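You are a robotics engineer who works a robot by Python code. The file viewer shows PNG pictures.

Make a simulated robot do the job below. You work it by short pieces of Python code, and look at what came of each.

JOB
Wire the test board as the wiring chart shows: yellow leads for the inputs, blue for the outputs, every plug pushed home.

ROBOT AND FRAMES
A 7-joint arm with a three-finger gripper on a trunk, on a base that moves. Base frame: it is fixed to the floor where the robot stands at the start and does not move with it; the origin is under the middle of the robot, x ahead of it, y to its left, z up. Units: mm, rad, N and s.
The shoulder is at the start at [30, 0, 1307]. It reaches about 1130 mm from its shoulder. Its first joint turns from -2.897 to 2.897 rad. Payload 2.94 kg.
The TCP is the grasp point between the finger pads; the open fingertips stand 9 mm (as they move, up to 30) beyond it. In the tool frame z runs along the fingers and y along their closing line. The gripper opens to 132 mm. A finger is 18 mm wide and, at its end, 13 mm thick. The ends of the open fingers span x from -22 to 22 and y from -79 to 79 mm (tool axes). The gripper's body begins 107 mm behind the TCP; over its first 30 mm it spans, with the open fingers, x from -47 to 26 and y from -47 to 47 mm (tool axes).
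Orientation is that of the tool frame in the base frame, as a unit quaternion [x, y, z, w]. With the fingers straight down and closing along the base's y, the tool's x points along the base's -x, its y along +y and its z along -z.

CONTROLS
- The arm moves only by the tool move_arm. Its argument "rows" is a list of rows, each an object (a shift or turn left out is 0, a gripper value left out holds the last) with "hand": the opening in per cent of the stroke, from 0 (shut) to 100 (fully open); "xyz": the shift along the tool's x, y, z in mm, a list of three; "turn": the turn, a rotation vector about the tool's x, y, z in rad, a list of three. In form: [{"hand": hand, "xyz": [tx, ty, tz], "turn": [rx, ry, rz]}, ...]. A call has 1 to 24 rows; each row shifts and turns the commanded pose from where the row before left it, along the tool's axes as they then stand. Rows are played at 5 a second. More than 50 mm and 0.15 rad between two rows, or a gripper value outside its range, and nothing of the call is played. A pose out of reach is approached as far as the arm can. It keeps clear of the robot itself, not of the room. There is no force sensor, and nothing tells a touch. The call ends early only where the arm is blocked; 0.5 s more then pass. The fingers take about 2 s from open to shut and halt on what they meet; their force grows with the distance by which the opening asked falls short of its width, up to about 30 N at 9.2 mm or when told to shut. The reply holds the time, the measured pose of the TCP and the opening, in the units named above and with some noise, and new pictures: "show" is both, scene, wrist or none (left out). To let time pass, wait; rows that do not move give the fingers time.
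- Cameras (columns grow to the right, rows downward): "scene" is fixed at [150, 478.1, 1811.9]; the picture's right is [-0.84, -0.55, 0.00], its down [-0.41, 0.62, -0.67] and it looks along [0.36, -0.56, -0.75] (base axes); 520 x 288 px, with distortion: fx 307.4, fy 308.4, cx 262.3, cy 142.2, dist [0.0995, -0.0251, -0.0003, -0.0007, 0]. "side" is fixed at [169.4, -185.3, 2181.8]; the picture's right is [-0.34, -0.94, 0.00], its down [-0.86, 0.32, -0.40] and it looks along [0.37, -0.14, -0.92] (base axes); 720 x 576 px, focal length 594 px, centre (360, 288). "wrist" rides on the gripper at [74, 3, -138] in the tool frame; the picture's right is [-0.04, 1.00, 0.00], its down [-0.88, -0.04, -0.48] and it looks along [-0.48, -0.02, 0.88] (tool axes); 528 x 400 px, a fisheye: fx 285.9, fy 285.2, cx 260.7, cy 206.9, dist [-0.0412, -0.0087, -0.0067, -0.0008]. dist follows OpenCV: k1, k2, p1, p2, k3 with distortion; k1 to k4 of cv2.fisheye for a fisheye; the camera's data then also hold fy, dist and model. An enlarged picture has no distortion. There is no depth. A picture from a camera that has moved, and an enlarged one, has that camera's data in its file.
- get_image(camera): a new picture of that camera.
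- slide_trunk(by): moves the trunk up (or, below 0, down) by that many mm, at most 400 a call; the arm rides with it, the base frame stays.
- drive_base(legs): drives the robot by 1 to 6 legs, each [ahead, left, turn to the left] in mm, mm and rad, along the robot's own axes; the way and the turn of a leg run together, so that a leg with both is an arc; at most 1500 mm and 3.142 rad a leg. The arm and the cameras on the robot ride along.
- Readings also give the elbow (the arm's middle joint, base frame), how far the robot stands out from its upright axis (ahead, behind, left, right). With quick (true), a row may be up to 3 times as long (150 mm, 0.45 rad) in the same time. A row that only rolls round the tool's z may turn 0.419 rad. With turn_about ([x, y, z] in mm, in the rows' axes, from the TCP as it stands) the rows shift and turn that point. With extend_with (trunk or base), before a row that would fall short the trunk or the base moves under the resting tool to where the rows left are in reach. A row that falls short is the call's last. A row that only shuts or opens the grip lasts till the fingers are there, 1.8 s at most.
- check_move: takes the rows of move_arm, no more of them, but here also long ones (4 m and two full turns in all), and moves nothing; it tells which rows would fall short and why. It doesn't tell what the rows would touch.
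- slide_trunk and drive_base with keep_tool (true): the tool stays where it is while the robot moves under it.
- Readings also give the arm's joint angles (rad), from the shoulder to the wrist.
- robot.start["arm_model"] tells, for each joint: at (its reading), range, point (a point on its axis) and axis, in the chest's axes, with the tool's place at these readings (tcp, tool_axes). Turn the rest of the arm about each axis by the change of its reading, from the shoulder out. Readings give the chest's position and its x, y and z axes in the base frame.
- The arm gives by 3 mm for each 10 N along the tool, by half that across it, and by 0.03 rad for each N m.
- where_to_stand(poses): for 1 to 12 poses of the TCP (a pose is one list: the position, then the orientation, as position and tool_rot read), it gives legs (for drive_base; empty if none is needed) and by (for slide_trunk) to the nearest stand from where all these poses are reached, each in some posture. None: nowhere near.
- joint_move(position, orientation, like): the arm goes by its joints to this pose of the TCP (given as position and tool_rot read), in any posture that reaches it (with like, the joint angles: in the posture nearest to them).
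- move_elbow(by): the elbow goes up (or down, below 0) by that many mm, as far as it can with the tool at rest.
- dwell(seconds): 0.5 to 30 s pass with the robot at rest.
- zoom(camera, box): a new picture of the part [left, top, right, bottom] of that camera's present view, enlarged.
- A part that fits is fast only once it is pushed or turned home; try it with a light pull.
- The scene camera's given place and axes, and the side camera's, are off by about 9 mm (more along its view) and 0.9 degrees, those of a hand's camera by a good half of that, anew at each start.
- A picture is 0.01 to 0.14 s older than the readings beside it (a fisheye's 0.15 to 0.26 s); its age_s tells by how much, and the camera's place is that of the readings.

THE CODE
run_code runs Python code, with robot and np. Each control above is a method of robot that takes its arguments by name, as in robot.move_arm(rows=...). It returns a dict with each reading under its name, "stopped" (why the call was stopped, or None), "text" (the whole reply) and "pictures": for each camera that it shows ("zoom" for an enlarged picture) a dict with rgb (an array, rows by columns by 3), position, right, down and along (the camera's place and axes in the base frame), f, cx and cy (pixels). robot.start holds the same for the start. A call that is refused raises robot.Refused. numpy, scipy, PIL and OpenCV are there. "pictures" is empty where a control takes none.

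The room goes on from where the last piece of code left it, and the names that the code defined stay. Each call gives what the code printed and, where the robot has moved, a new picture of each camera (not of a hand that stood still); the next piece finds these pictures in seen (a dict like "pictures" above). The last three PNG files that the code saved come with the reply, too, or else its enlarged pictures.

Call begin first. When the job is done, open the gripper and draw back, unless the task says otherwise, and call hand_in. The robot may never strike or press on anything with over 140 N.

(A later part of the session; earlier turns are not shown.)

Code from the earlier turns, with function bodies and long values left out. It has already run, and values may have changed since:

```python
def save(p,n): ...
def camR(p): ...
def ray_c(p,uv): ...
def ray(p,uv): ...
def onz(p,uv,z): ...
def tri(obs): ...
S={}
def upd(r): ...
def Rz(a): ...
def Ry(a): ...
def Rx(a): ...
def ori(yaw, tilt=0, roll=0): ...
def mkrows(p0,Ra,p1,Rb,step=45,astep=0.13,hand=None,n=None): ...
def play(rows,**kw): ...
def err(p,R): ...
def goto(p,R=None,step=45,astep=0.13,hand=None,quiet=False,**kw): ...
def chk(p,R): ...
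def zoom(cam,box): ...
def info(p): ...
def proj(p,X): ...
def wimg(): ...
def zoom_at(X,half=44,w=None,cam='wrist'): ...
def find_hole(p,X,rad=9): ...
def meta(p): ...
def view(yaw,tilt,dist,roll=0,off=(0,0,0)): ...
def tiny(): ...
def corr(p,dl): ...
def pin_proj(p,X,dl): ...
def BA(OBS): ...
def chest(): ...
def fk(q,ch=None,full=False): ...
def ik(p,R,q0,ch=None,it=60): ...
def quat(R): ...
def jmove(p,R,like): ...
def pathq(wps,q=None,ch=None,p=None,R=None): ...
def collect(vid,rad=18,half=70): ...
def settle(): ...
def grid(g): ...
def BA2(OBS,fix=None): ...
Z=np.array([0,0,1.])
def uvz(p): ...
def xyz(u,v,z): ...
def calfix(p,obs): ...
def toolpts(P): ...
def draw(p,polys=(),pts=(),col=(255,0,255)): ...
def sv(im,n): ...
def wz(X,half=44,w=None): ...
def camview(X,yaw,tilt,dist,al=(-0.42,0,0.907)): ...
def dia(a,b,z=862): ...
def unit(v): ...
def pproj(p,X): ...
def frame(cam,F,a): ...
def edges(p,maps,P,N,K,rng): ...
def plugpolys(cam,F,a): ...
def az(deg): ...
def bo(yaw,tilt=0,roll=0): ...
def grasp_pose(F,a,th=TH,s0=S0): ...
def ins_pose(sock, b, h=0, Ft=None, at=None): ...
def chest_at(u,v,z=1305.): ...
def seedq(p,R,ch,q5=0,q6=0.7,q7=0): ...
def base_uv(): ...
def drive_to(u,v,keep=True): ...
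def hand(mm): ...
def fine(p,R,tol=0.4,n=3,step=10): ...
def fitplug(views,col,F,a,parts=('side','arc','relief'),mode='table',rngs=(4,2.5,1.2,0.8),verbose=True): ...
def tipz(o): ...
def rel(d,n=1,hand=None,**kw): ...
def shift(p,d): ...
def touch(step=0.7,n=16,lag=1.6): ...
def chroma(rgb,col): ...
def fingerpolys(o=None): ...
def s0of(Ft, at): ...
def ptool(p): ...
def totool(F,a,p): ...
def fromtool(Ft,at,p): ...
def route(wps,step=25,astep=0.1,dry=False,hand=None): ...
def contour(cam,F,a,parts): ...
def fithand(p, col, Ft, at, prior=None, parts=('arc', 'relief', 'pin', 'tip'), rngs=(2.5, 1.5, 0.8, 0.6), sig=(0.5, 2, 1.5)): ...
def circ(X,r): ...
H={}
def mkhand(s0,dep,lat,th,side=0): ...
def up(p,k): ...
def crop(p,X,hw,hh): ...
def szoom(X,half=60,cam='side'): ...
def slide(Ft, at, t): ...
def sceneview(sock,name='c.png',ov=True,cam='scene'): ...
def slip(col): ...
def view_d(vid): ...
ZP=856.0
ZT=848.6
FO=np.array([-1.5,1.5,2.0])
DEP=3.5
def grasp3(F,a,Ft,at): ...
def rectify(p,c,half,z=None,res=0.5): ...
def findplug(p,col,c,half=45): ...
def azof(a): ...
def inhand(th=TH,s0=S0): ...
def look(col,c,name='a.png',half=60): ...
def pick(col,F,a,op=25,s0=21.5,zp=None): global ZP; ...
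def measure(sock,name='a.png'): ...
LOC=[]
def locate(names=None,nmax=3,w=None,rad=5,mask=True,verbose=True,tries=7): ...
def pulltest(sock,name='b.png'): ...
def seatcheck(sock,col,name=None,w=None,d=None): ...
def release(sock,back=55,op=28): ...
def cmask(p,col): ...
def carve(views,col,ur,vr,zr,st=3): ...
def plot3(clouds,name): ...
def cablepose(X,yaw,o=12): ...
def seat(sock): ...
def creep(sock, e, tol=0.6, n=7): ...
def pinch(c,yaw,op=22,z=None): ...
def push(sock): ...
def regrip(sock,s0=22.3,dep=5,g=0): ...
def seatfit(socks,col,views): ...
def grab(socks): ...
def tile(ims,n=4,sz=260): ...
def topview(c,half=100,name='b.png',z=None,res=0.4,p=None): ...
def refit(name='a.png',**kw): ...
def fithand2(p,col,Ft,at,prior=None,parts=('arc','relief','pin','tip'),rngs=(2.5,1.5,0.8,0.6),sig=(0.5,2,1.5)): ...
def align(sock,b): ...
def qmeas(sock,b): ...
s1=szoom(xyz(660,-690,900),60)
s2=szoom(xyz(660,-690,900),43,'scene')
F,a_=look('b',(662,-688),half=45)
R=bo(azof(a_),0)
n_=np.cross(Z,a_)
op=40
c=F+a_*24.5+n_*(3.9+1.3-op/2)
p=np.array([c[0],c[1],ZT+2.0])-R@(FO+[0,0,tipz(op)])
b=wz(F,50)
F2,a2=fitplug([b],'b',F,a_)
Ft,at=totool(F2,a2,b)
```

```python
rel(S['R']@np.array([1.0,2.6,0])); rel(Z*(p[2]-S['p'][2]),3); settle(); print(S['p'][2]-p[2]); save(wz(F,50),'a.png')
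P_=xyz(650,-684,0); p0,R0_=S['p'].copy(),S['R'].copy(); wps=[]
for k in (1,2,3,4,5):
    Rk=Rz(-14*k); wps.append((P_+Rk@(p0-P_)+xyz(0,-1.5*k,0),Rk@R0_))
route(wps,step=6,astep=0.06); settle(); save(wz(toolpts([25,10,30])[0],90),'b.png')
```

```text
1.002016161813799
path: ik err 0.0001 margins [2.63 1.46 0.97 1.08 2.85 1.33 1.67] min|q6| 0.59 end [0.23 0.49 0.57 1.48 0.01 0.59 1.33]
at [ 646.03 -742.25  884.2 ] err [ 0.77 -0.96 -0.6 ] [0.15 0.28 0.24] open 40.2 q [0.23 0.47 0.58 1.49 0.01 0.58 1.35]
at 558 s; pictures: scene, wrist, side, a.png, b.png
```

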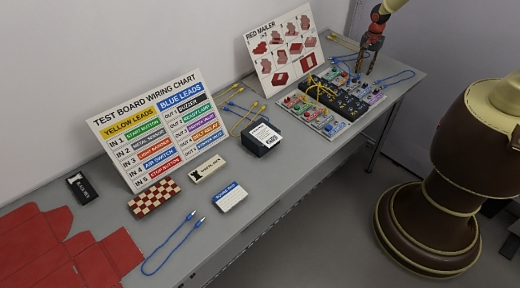

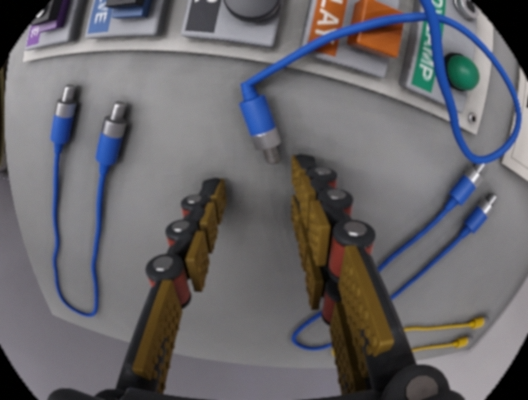

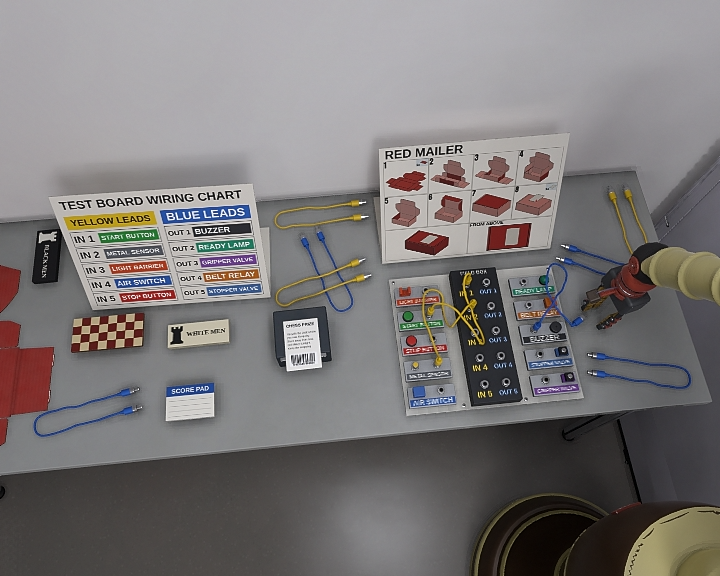

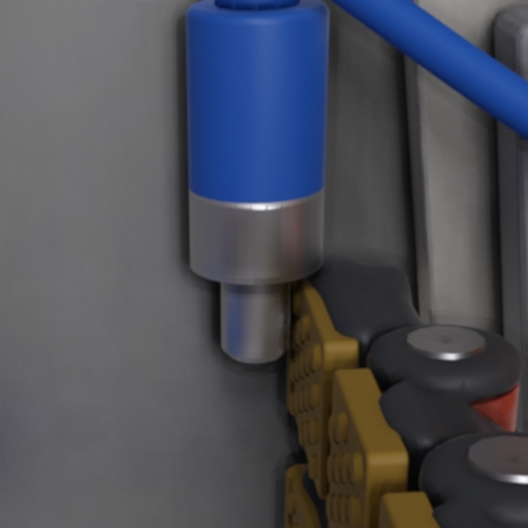

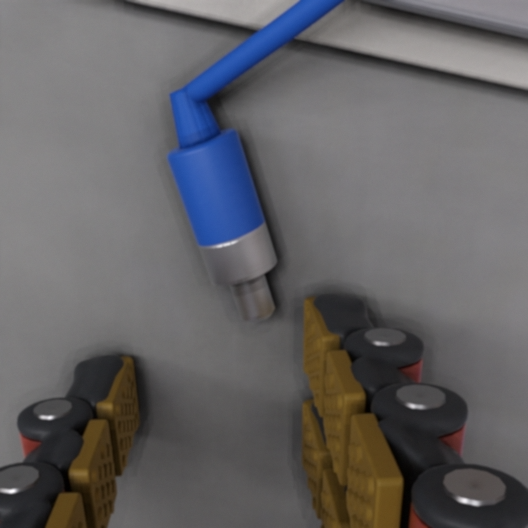

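```python
rel(Z*30,2); settle(); F,a_=look('b',(660,-703),half=50)
def frontgrip(col,F,a,s0=9,op=24):
    R=bo(azof(a),0); Ft,at=mkhand(s0,7.4,0,0); p=F-R@Ft
    route([(p+Z*22,R)],hand=hand(op)); settle(); b=wz(F-a*10,44); F,a=fitplug([b],col,F,a); R=bo(azof(a),0); p=F-R@Ft
    goto(p+Z*1.5,R,step=8,quiet=True); upd(robot.move_arm(rows=[{'hand':0}])); settle(); print('gripped',S['o']); return p,R
p,R=frontgrip('b',F,a_)
p1=xyz(670,-790,p[2]+1.5)
route([(S['p']+Z*10,R),(p1+Z*10,bo(-70,0)),(p1,bo(-70,0))],step=10); upd(robot.move_arm(rows=[{'hand':hand(26)}])); settle(); rel(Z*60,3); settle(); F,a_=look('b',(667,-785),half=70)
```

```text
fit [ 646.56 -711.74  856.  ] az -60.3 el 0.0 n 42 med res 0.05
path: ik err 0.0000 margins [2.66 1.61 1.02 1.07 2.86 1.39 1.73] min|q6| 0.61 end [0.16 0.45 0.57 1.5  0.   0.61 1.12]
at [ 637.97 -702.61  902.  ] err [ 2.08 -0.75 -0.6 ] [ 0.41 -0.03  0.08] open 24.1 q [ 0.15  0.44  0.57  1.51 -0.01  0.61  1.15]
fit [ 646.03 -711.87  856.  ] az -60.6 el 0.0 n 40 med res 0.02
gripped 14.5
path: ik err 0.0000 margins [2.56 1.51 1.   1.07 2.86 1.36 1.86] min|q6| 0.60 end [0.31 0.55 0.55 1.41 0.   0.63 1.15]
at [ 671.06 -791.93  882.  ] err [-1.06  1.93 -1.1 ] [ 0.25 -0.07 -0.18] open 14.5 q [ 0.3   0.53  0.56  1.42 -0.01  0.63  1.15]
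fit [ 674.99 -800.99  856.  ] az -69.6 el 0.0 n 44 med res 0.04
at 570 s; pictures: scene, wrist, side, a.png
```

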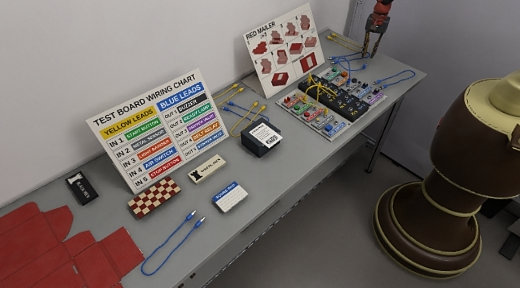

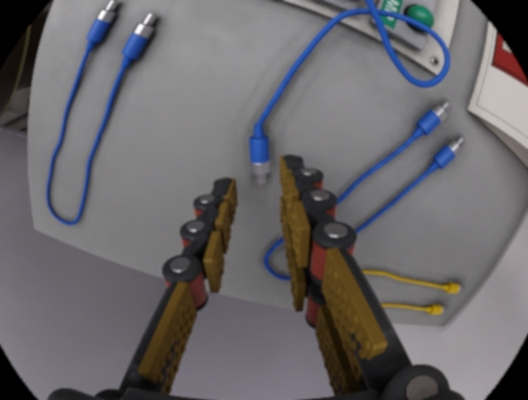

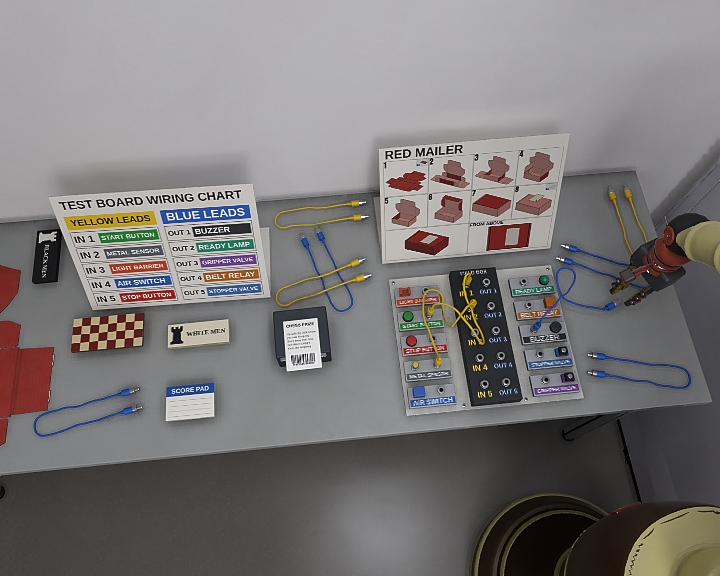

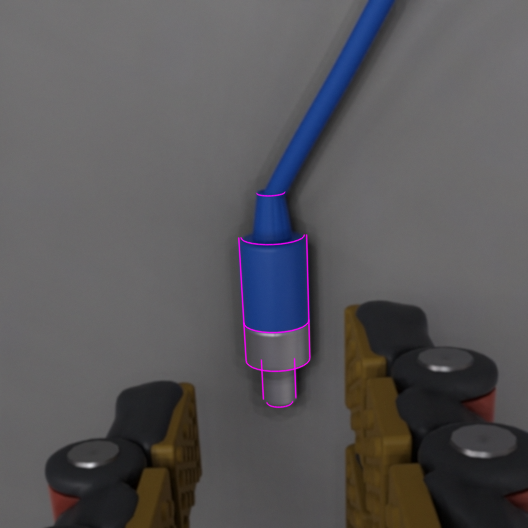

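```python
def pick(col,F,a,op=25,s0=21.5,zp=None):
    global ZP
    z0=ZP; ZP=zp or ZP
    try:
        p,R=grasp_pose(F,a,s0=s0); route([(p+Z*30,R)],step=20,hand=hand(op)); settle()
        b=wz(F-a*14,44); F,a=fitplug([b],col,F,a,verbose=False); p,R=grasp_pose(F,a,s0=s0)
        goto(p+Z*5,R,step=10,quiet=True); settle()
        for k in range(3):
            b=wz(F-a*14,44); F,a=fitplug([b],col,F,a,verbose=False); p,R=grasp_pose(F,a,s0=s0)
            t=ptool(b)[0]; d=p-t; d[2]=p[2]-0.5*(t[2]+S['p'][2])-1.0
            if k: d[:2]=corr_[:2]
            rel(d,2); settle()
            b=wz(F-a*14,44); Ft,at=fithand2(b,col,*mkhand(s0,1.9,0,15),prior=(1.9,inhand()[1]),parts=('side','arc'),sig=(0.05,0.2,3),rngs=(4,2.5,1.2,0.7))[:2]; g=s0of(Ft,at)
            print('before closing',g,'z',S['p'][2])
            if abs(g[0]-s0)<0.9 or k==2: break
            corr_=a*(g[0]-s0)+S['R'][:,1]*g[2]*0.5; rel(Z*4.5); settle()
        F,a=fromtool(Ft,at,b); sv(draw(b,plugpolys(b['position'],F,a)),'a.png')
    finally: ZP=z0
    upd(robot.move_arm(rows=[{'hand':0}])); settle(); rel(Z*30,3); settle()
    H['col']=col; H['prior']=(DEP,inhand()[1]); H['Ft'],H['at']=mkhand(g[0],DEP,-0.4,14.8); refit('b.png')
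pick('b',F,a_)
route([(xyz(660,-770,1010),bo(-50,5)),(xyz(670,-700,1070),bo(40,0)),(xyz(690,-620,1090),bo(115,-25)),(xyz(700,-540,1070),bo(155,-58)),ins_pose('out1',0,70,H['Ft'],H['at'])],step=25); settle(); refit('a.png'); save(szoom(xyz(680,-570,900),100),'c.png')
```

```text
path: ik err 0.0001 margins [2.6  1.61 1.   1.08 2.41 1.35 1.35] min|q6| 0.60 end [ 0.17  0.43  0.6   1.48 -0.45  0.6   1.66]
at [ 662.52 -771.6   914.2 ] err [ 0.43 -1.38 -0.59] [-0.37  0.17  0.26] open 24.5 q [ 0.17  0.41  0.61  1.49 -0.45  0.59  1.66]
before closing [21.69  1.9  -0.62] z 884.3
hand: s0,depth,lat [21.38  3.5  -0.5 ] theta 15.0 side -0.3 score 0.89 open 14.8
path: ik err 0.0000 margins [2.49 1.66 0.66 0.97 0.39 0.99 1.53] min|q6| 0.61 end [-0.34  0.29  1.    1.49 -2.47  1.01 -0.23]
at [ 717.74 -490.1   997.9 ] err [-0.56  1.21 -1.32] [-0.14  0.14  0.4 ] open 14.8 q [-0.34  0.29  1.01  1.48 -2.47  1.02 -0.23]
hand: s0,depth,lat [21.17  3.5  -0.25] theta 14.3 side -0.5 score 0.63 open 14.8
at 590 s; pictures: scene, wrist, side, b.png, a.png, c.png
```

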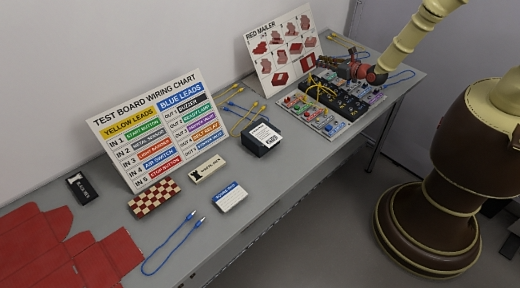

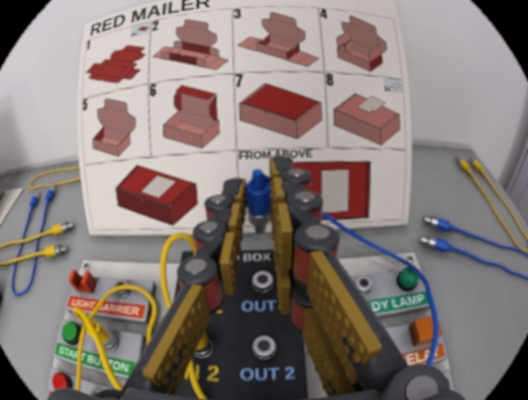

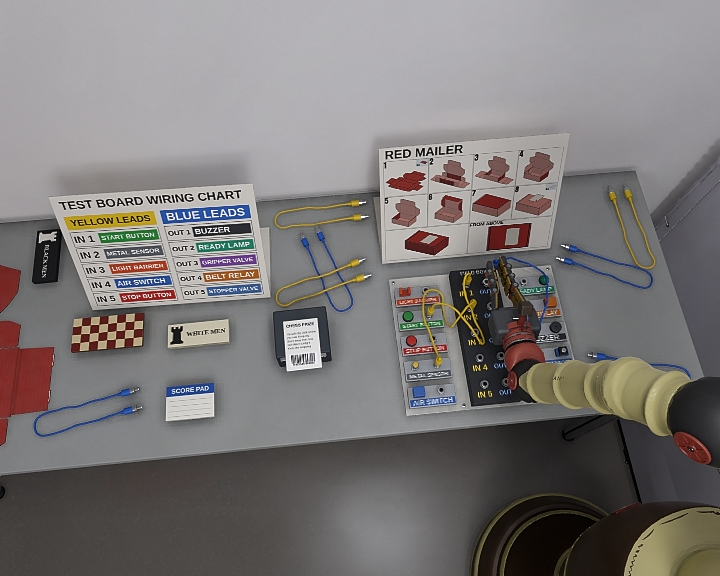

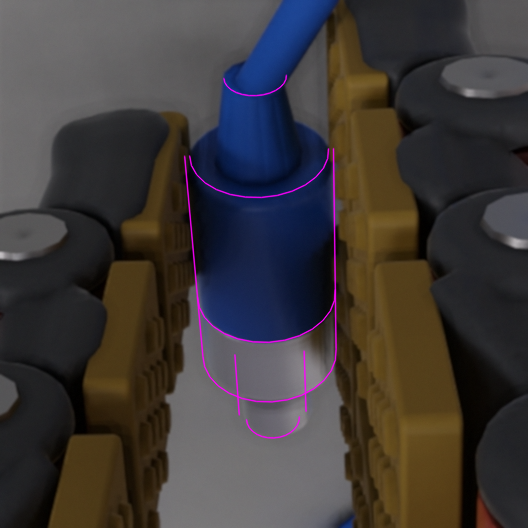

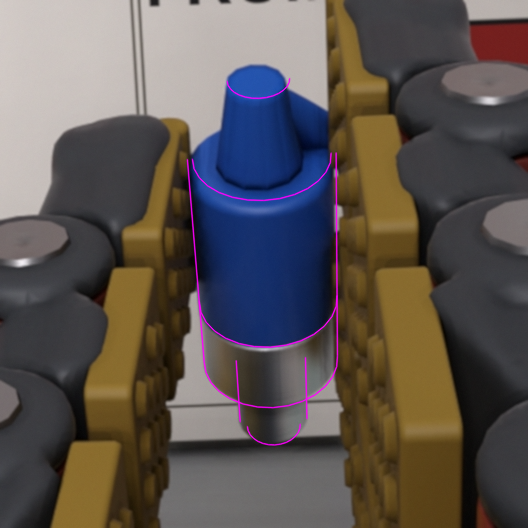

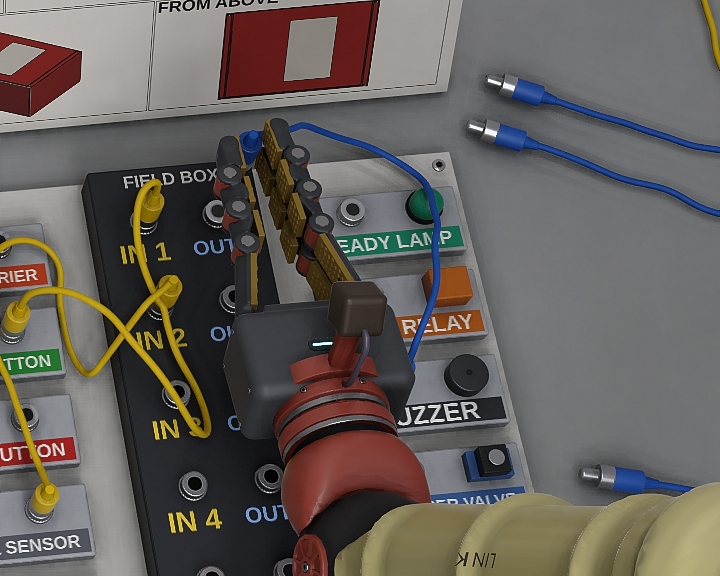

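```python
def qmeas(sock,b,name='a.png'):
    import io,contextlib
    with contextlib.redirect_stdout(io.StringIO()): e=measure(sock,name)
    f=az(b); sl=slip(H['col']); sl=0 if np.isnan(sl) else sl; dep=e[2]-sl+e@f*0.95
    print('cmd %.1f depth %.2f fwd %.2f side %.2f tilt %.2f slip %.2f open %.1f'%(H['cmd'],dep,e@f,e@np.cross(Z,f),np.degrees(H['a']@f),sl,S['o']),LOC); return e,dep
def home(sock,b,rel_=True):
    H['cmd']=H['e'][2]; f=az(b)
    def step(dz,lat=0):
        rel(-Z*dz+lat,1 if dz<4.5 else 2); settle(); H['cmd']-=dz; return qmeas(sock,b)
    e,dep=step(H['cmd']+3.5)
    if dep>-1.5: e,dep=step(2.5)
    if dep>-2.0: print('NOT ENTERED'); return False
    e,dep=step(H['cmd']+11,-e*[1,1,0]*0.3)
    e,dep=step(5,-f*(0.3+0.5*max(e@f,0)))
    while dep>-10.3 and H['cmd']>-20 and S['o']>13: e,dep=step(2.2,-f*0.6*max(e@f,0))
    if dep>-10.0 or S['o']<13: print('NOT HOME'); return False
    if rel_: rel(Z*max(0,-H['cmd']-12.5),2); release(sock)
    return True
align('out1',0); print(home('out1',0))
```

```text
tip-socket [1.24 1.35 9.71] axis [-0. -0. -1.] corr [-1.29  0.1  -0.44] ['out1', 'belt', 'ready', 0.05] slip -0.04 open 14.8
  tip-socket [0.91 1.48 1.92] axis [-0.  0. -1.] corr [-1.18  0.21 -0.5 ] ['belt', 'ready', 0.05] slip -0.04 open 14.8
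  tip-socket [0.37 0.68 2.13] axis [-0.  0. -1.] corr [-0.07  2.08 -0.42] ['belt', 'ready', 0.06] slip -0.04 open 14.8
  tip-socket [-0.32 -1.16  1.85] axis [-0.  0. -1.] corr [-0.73  0.93  1.21] ['belt', 'ready', 0.07] slip -0.06 open 14.8
  tip-socket [-0.95 -0.82  0.99] axis [-0.  0. -1.] corr [-1.83 -0.24  0.61] ['out2', 'belt', 'ready', 0.03] slip -0.04 open 14.8
  tip-socket [-0.67 -0.33  0.18] axis [-0.  0. -1.] corr [-1.71 -0.2  -0.36] ['belt', 'ready', 0.03] slip -0.04 open 14.8
  tip-socket [-0.75  0.45  0.71] axis [-0.  0. -1.] corr [-1.56 -0.16 -1.97] ['belt', 'ready', 0.05] slip -0.04 open 14.8
  tip-socket [1.17 1.44 1.71] axis [-0.  0. -1.] corr [-0.83  0.13 -0.68] ['belt', 'ready', 0.09] slip -0.06 open 14.8
cmd -3.5 depth 2.28 fwd 2.23 side 0.74 tilt 0.48 slip -0.04 open 14.8 ['belt', 'ready', 0.04]
cmd -6.0 depth 2.29 fwd 2.44 side 0.79 tilt 0.63 slip -0.04 open 14.8 ['belt', 'ready', 0.04]
NOT ENTERED
False
at 598 s; pictures: scene, wrist, side, a.png
```

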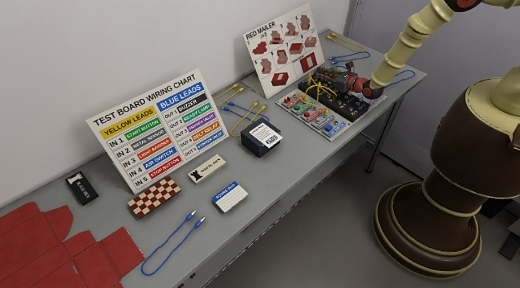

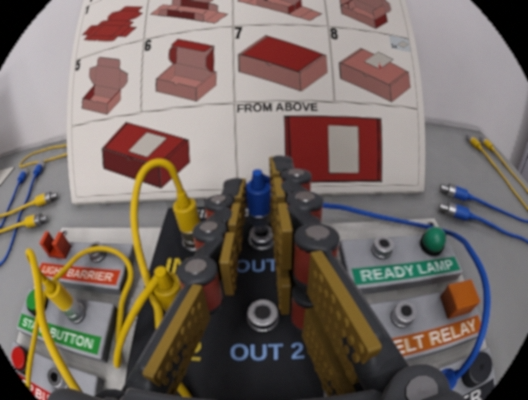

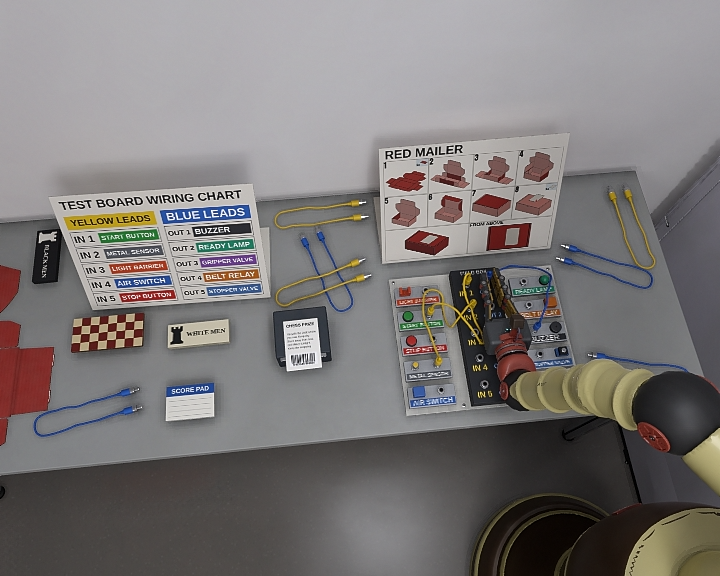

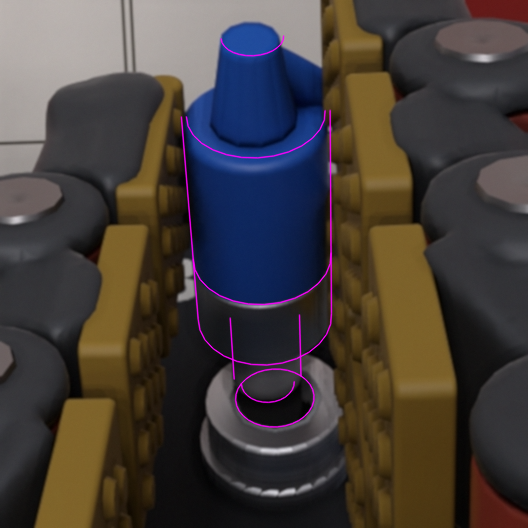

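```python
import inspect
def creep(sock,e,tol=0.6,n=12):
    g=0.8; last=None
    for i in range(n):
        lat=np.linalg.norm(e[:2])
        if lat<tol and e[2]<1.8: break
        dz=min(0,1.0-e[2]) if (lat<1.2 or e[2]>4) else 0
        if e[2]>4: dz=2.8-e[2]
        if e[2]<0.5 and lat>=tol: dz=1.5
        if last is not None and e[:2]@last[:2]<0: g=max(0.35,g*0.6)
        last=e.copy()
        rel(-e*[1,1,0]*(g if lat>0.3 else 0)+Z*dz); settle(); e=measure(sock)
    H['e']=e; H['ok']=np.linalg.norm(e[:2])<max(tol,0.8) and e[2]<2.5; print('centred' if H['ok'] else 'NOT CENTRED'); return e
rel(Z*10,3); settle(); refit('b.png'); e=measure('out1')
```

```text
hand: s0,depth,lat [21.22  3.5  -0.22] theta 15.2 side -0.4 score 0.73 open 14.8
  tip-socket [2.03 0.8  4.31] axis [ 0.02  0.   -1.  ] corr [-1.11 -0.28 -0.67] ['belt', 'ready', 0.03] slip -0.04 open 14.8
at 600 s; pictures: scene, wrist, side, b.png, a.png
```

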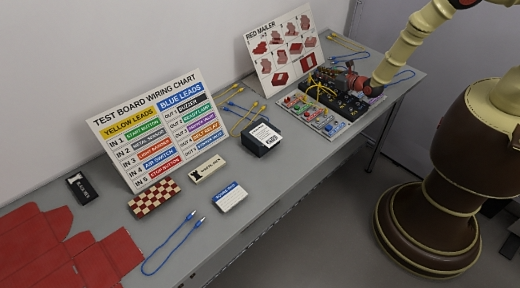

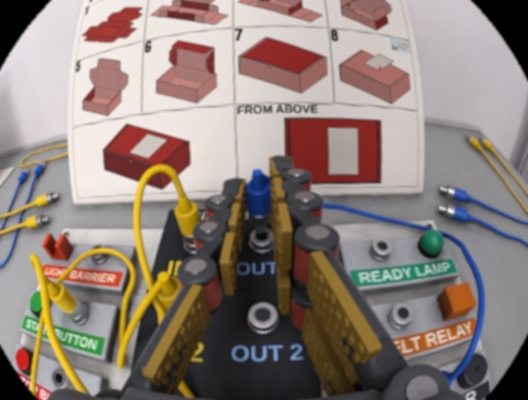

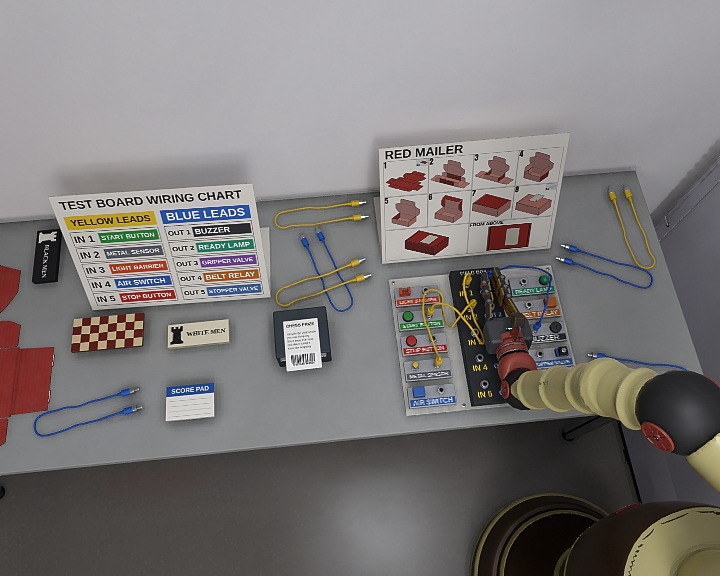

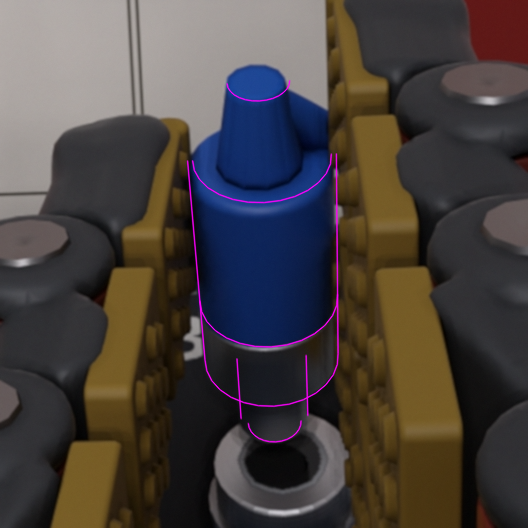

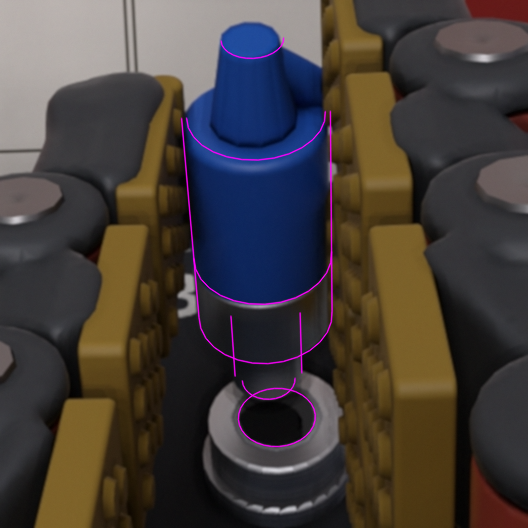

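```python
print(uvz(locate(names=['out2','belt','ready','light'],mask=False,nmax=4)))
e=creep('out1',e)
print(uvz(locate(names=['out2','belt','ready','light'],mask=False,nmax=4)))
```

```text
locate ['belt', 'ready', 0.03] [-1.13 -0.26 -0.65]
[-1.13 -0.26 -0.65]
  tip-socket [-0.08  0.44  2.47] axis [ 0.01 -0.   -1.  ] corr [-0.86  0.7  -0.59] ['belt', 'ready', 0.03] slip -0.02 open 14.8
  tip-socket [ 0.05 -0.51  1.55] axis [ 0.02 -0.   -1.  ] corr [-2.02  0.33 -1.17] ['out2', 'belt', 'ready', 0.06] slip -0.02 open 14.8
centred
locate ['belt', 'ready', 0.04] [-2.03  0.32 -1.19]
[-2.03  0.32 -1.19]
at 602 s; pictures: scene, wrist, side, a.png
```

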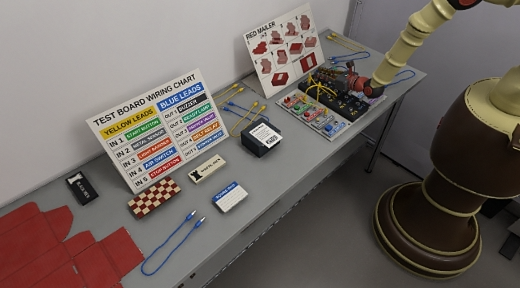

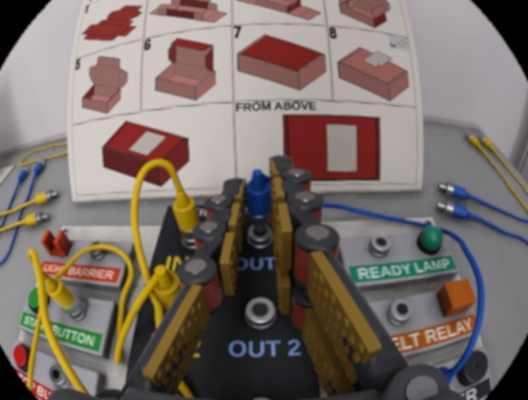

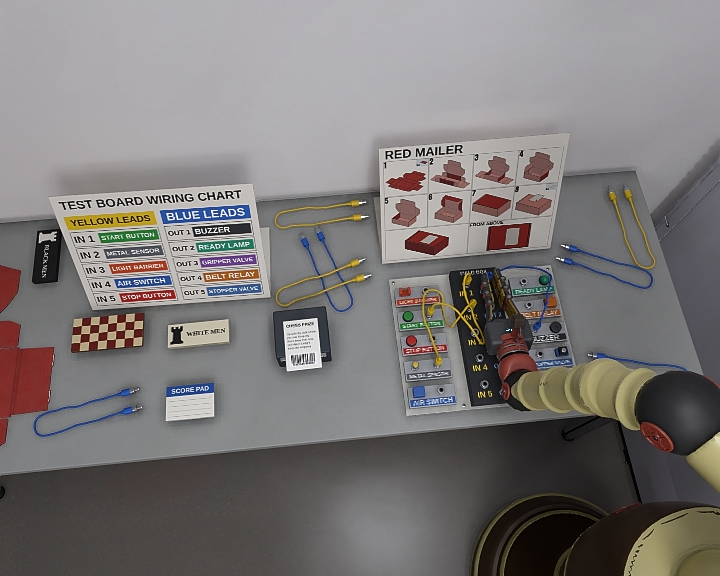

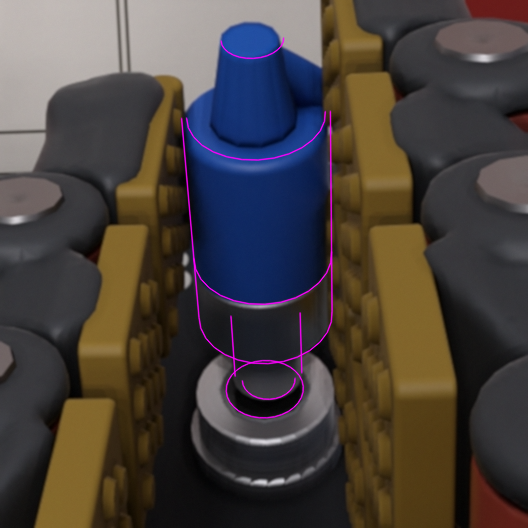

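```python
print(home('out1',0))
```

```text
cmd -3.5 depth -2.59 fwd 0.43 side -0.24 tilt 1.01 slip 0.15 open 14.8 ['belt', 'ready', 0.06]
cmd -11.0 depth -6.15 fwd 0.56 side 0.12 tilt 1.54 slip 0.19 open 14.8 ['belt', 'ready', 0.03]
cmd -16.0 depth -10.28 fwd 0.76 side 0.06 tilt 1.69 slip 0.20 open 14.8 ['out2', 'stop', 'belt', 0.05]
cmd -18.2 depth -10.27 fwd 0.77 side 0.08 tilt 1.90 slip 0.22 open 14.8 ['out2', 'belt', 'ready', 0.06]
cmd -20.4 depth -10.05 fwd 1.20 side 0.06 tilt 2.21 slip 0.22 open 14.8 ['out2', 'stop', 'belt', 0.15]
out1 collar gap 0.03 ['out2', 'stop', 'belt', 0.24]
True
at 611 s; pictures: scene, wrist, side, a.png, c.png
```

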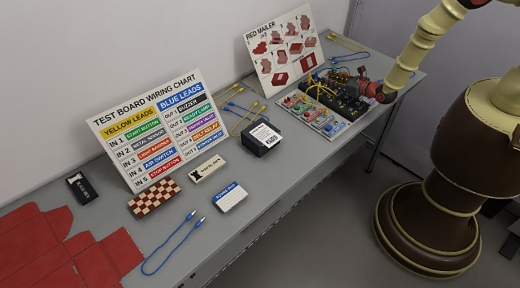

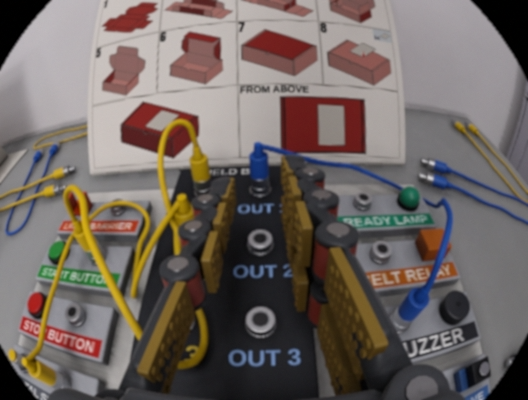

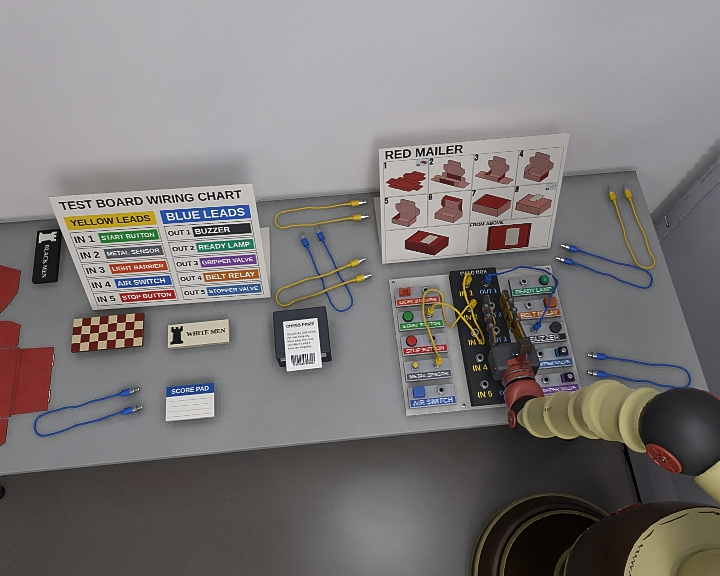

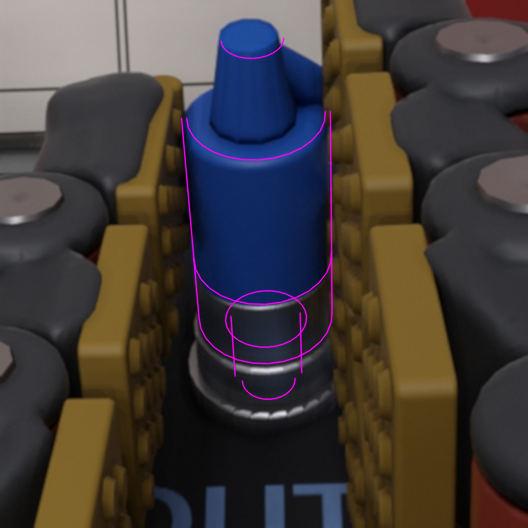

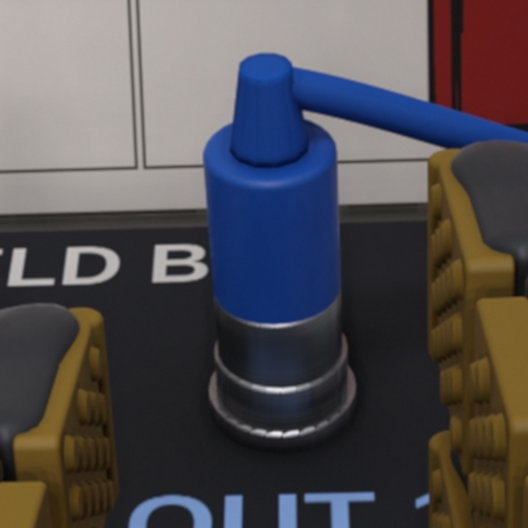

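```python
def home(sock,b,rel_=True):
    if not H.get('ok',True): print('not centred'); return False
    H['cmd']=H['e'][2]; f=az(b)
    def step(dz,lat=0):
        rel(-Z*dz+lat,1 if dz<4.5 else 2); settle(); H['cmd']-=dz; return qmeas(sock,b)
    e,dep=step(H['cmd']+3.5)
    if dep>-1.5: e,dep=step(2.5)
    if dep>-2.0: print('NOT ENTERED'); return False
    e,dep=step(H['cmd']+11,-e*[1,1,0]*0.3)
    e,dep=step(5,-f*(0.3+0.5*max(e@f,0)))
    while dep>-10.15 and H['cmd']>-20 and S['o']>13: e,dep=step(2.2,-f*0.6*max(e@f,0))
    if dep>-9.9 or S['o']<13: print('NOT HOME'); return False
    if rel_: rel(Z*max(0,-H['cmd']-12.5),2); release(sock)
    return True
print(uvz(S['p']),S['q'])
p=S['p']+Z*110
route([(p,S['R']),(xyz(640,-600,1090),bo(155,-60)),(xyz(680,-660,1080),bo(120,-30)),(xyz(740,-720,1040),bo(90,0))])
settle()
save(szoom(xyz(680,-620,880),170,cam='side'),'a.png'); save(szoom(xyz(680,-620,880),170,cam='scene'),'c.png')
topview((770,-720),130,'b.png')
```

```text
[ 660.14 -491.14  940.3 ] [-0.41  0.34  1.09  1.5  -2.46  1.15 -0.14]
path: ik err 0.0000 margins [2.46 1.48 0.59 0.76 0.41 0.89 1.46] min|q6| 0.77 end [ 0.2   0.58  0.27  1.32  0.    0.97 -1.54]
at [ 741.27 -721.59 1038.3 ] err [-1.27  1.59  1.7 ] [ 0.11  0.23 -0.21] open 28.0 q [ 0.19  0.55  0.3   1.32  0.    0.96 -1.53]
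at 618 s; pictures: scene, wrist, side, a.png, c.png, b.png
```

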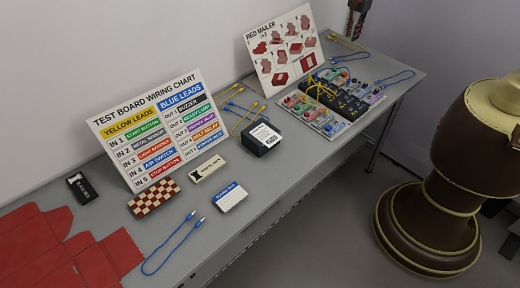

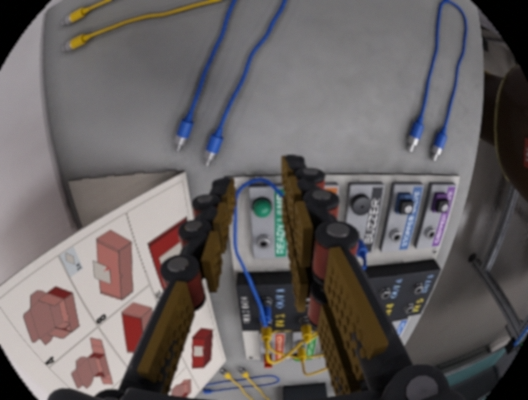

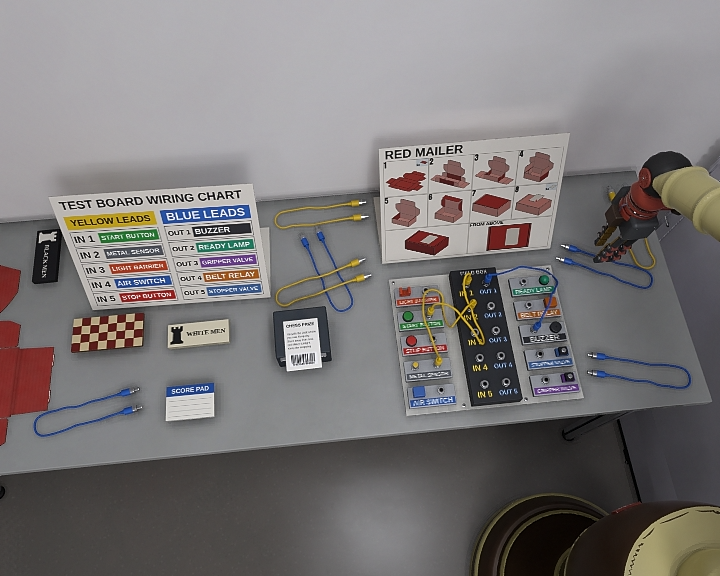

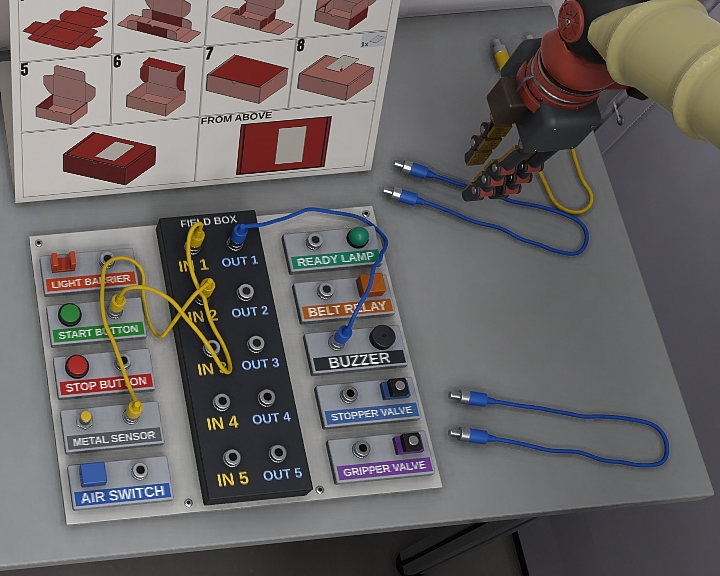

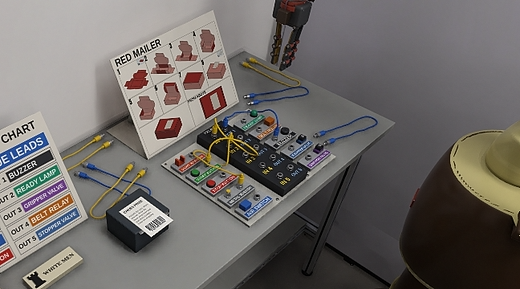

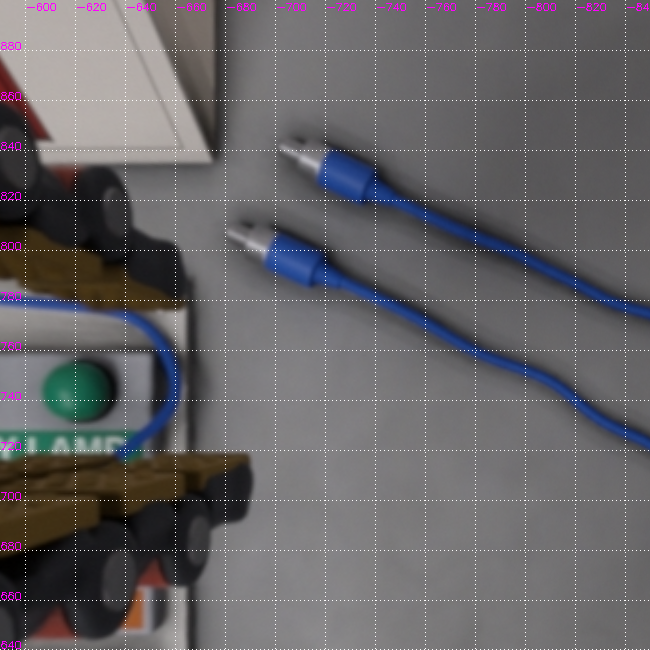

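```python
route([(xyz(785,-730,960),bo(68,-15))],hand=hand(25)); settle()
F,a=look('b',(796,-707)); print(uvz(F),azof(a))
p,R=grasp_pose(F,a,s0=21.5); print(uvz(p),uvz(R[:,2]),uvz(R[:,0]))
Ft,at=mkhand(21.5,DEP,-0.4,14.8)
for b in (80,90,100):
    p1,R1=ins_pose('ready',b,40,Ft,at); print(b,uvz(p1),uvz(R1[:,2]))
    route([(p+Z*30,R),(p+Z*90,R),(p1+Z*20-az(b)*40,R1),(p1,R1),(p1-Z*40,R1)],dry=True)
```

```text
path: ik err 0.0000 margins [2.68 1.2  0.7  1.02 2.61 0.88 1.6 ] min|q6| 0.98 end [ 0.13  0.86  0.24  1.05 -0.25  1.12 -0.95]
at [ 786.38 -729.06  958.2 ] err [-1.38 -0.94  1.8 ] [-0.4  -0.03 -0.1 ] open 24.7 q [ 0.12  0.85  0.25  1.06 -0.25  1.12 -0.96]
fit [ 803.39 -692.29  856.  ] az 65.0 el 0.0 n 44 med res 0.07
[ 803.39 -692.29  856.  ] 65.01028232514676
[ 791.88 -720.53  883.61] [ 0.11  0.23 -0.97] [-0.41 -0.88 -0.26]
80 [ 737.57 -609.34  948.58] [ 0.17  0.95 -0.26]
path: ik err 0.0001 margins [2.38 0.95 0.59 0.87 1.42 0.43 1.56] min|q6| 0.75 end [0.42 1.02 0.33 1.31 1.44 1.35 0.48]
90 [ 742.07 -609.93  948.58] [-0.    0.97 -0.26]
path: ik err 0.0001 margins [2.39 0.86 0.54 0.77 1.58 0.32 1.56] min|q6| 0.75 end [0.41 1.13 0.26 1.17 1.28 1.45 0.58]
100 [ 746.6  -609.72  948.58] [-0.17  0.95 -0.26]
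path: ik err 0.0001 margins [2.42 0.73 0.47 0.63 1.71 0.19 1.56] min|q6| 0.75 end [0.39 1.25 0.17 1.   1.15 1.59 0.66]
at 621 s; pictures: scene, wrist, side, a.png
```

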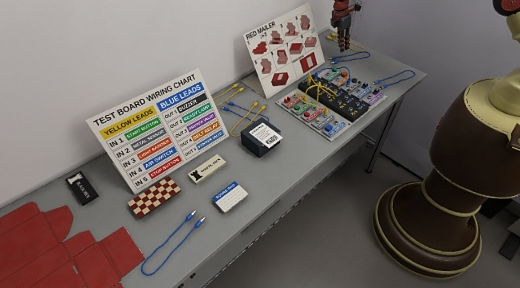

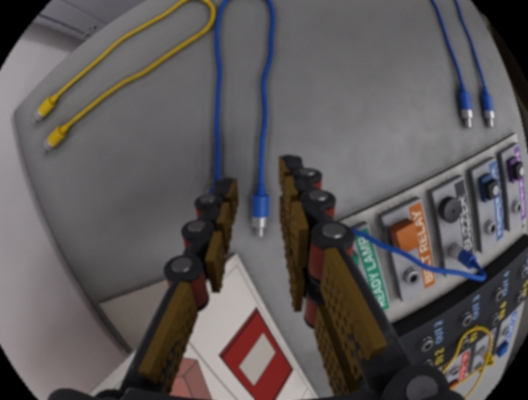

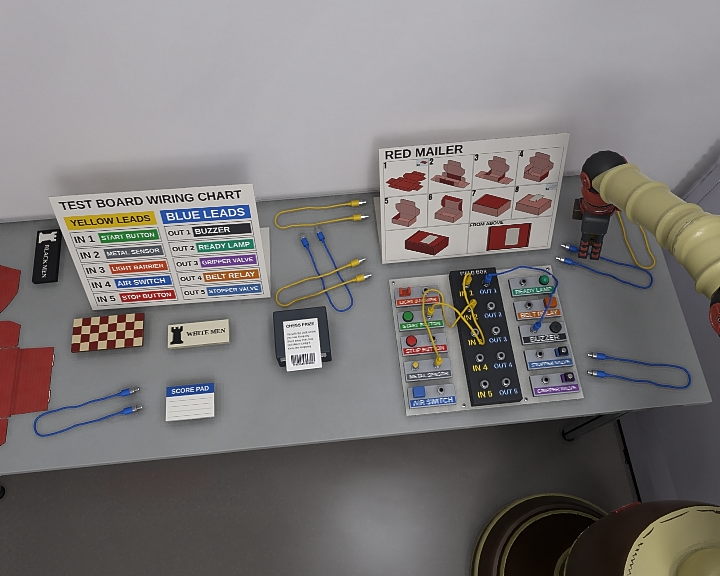

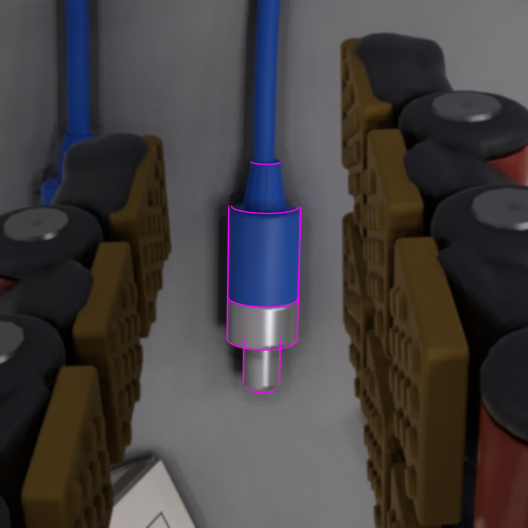

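```python
pick('b',F,a)
```

```text
path: ik err 0.0001 margins [2.58 1.23 0.72 1.04 2.5  0.96 1.56] min|q6| 0.75 end [ 0.29  0.75  0.37  1.2   0.36  0.75 -1.45]
at [ 788.41 -718.75  916.9 ] err [ 3.47 -1.78 -3.29] [0.06 0.02 0.45] open 24.7 q [ 0.28  0.73  0.38  1.21  0.36  0.74 -1.43]
before closing [20.74  1.9   0.82] z 884.0
hand: s0,depth,lat [20.48  3.49 -0.41] theta 16.3 side -0.4 score 0.77 open 14.9
at 629 s; pictures: scene, wrist, side, a.png, b.png
```

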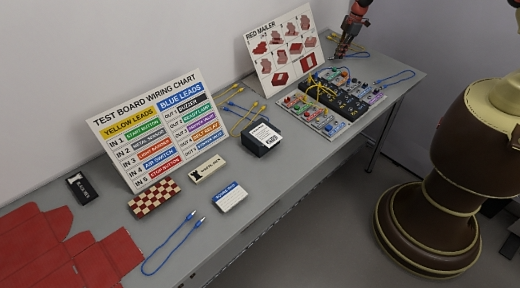

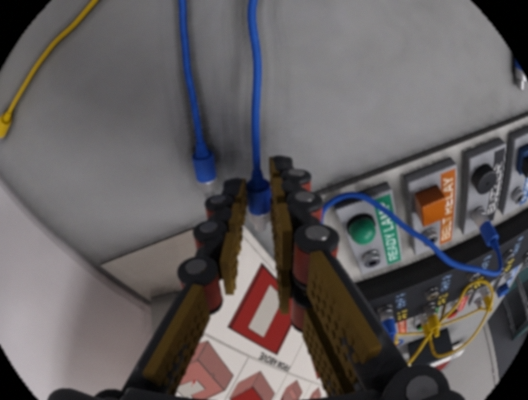

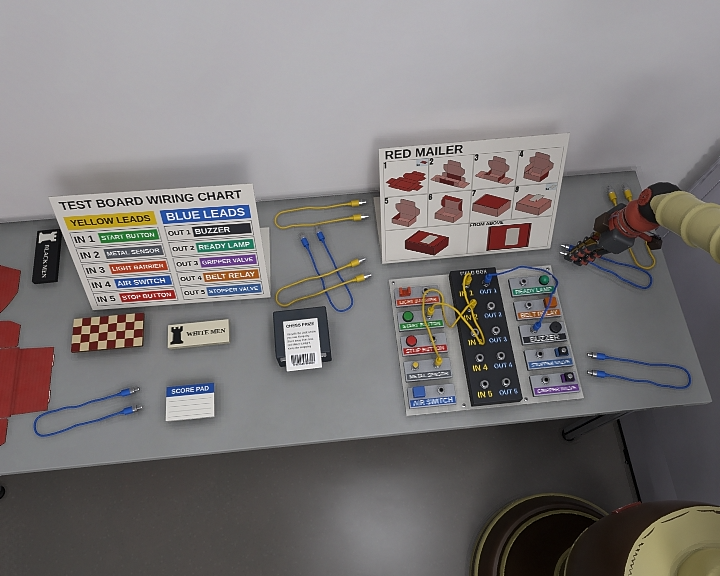

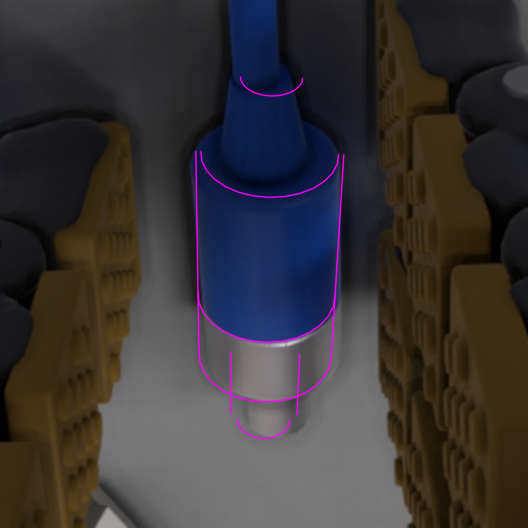

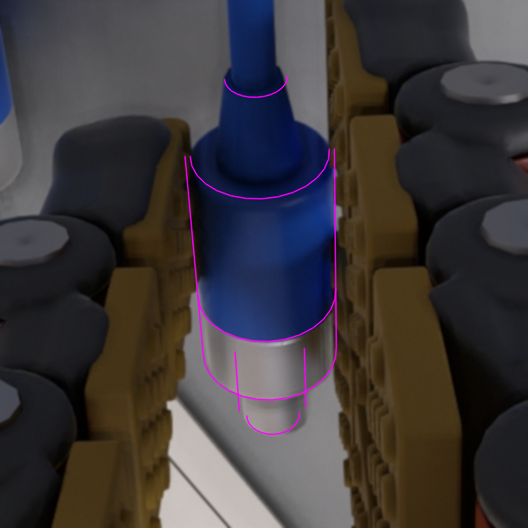

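```python
def pick(col,F,a,op=25,s0=21.8,zp=None,tol=0.55):
    global ZP
    z0=ZP; ZP=zp or ZP
    try:
        p,R=grasp_pose(F,a,s0=s0); route([(p+Z*30,R)],step=20,hand=hand(op)); settle()
        b=wz(F-a*14,44); F,a=fitplug([b],col,F,a,verbose=False); p,R=grasp_pose(F,a,s0=s0)
        goto(p+Z*5,R,step=10,quiet=True); settle()
        for k in range(4):
            b=wz(F-a*14,44); F,a=fitplug([b],col,F,a,verbose=False); p,R=grasp_pose(F,a,s0=s0)
            t=ptool(b)[0]; d=p-t; d[2]=p[2]-0.5*(t[2]+S['p'][2])-1.0
            if k: d[:2]=corr_[:2]
            rel(d,2); settle()
            b=wz(F-a*14,44); Ft,at=fithand2(b,col,*mkhand(s0,1.9,0,15),prior=(1.9,inhand()[1]),parts=('side','arc'),sig=(0.05,0.2,3),rngs=(4,2.5,1.2,0.7))[:2]; g=s0of(Ft,at)
            print('before closing',g,'z',S['p'][2])
            if abs(g[0]-s0)<tol or k==3: break
            corr_=a*(g[0]-s0)*0.8+S['R'][:,1]*g[2]*0.5; rel(Z*4.5); settle()
        F,a=fromtool(Ft,at,b); sv(draw(b,plugpolys(b['position'],F,a)),'a.png')
    finally: ZP=z0
    upd(robot.move_arm(rows=[{'hand':0}])); settle(); rel(Z*30,3); settle()
    H['col']=col; H['prior']=(DEP,inhand()[1]); H['Ft'],H['at']=mkhand(g[0],DEP,-0.4,14.8); refit('b.png')
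rel(-Z*29,3); settle(); upd(robot.move_arm(rows=[{'hand':hand(25)}])); rel(Z*30,3); settle()
F,a=look('b',(796,-707)); pick('b',F,a)
```

```text
fit [ 802.86 -691.49  856.  ] az 65.7 el 0.0 n 44 med res 0.06
path: ik err 0.0000 margins [2.58 1.31 0.83 1.15 2.5  1.25 1.55] min|q6| 0.76 end [ 0.28  0.75  0.38  1.19  0.36  0.76 -1.45]
at [ 791.74 -718.84  913.5 ] err [-0.16 -1.29  0.11] [-0.15 -0.02 -0.01] open 24.5 q [ 0.28  0.74  0.38  1.19  0.36  0.76 -1.45]
before closing [21.7   1.9   0.94] z 883.9
hand: s0,depth,lat [21.55  3.49 -0.52] theta 15.5 side -1.0 score 0.44 open 14.8
at 640 s; pictures: scene, wrist, side, a.png, b.png
```

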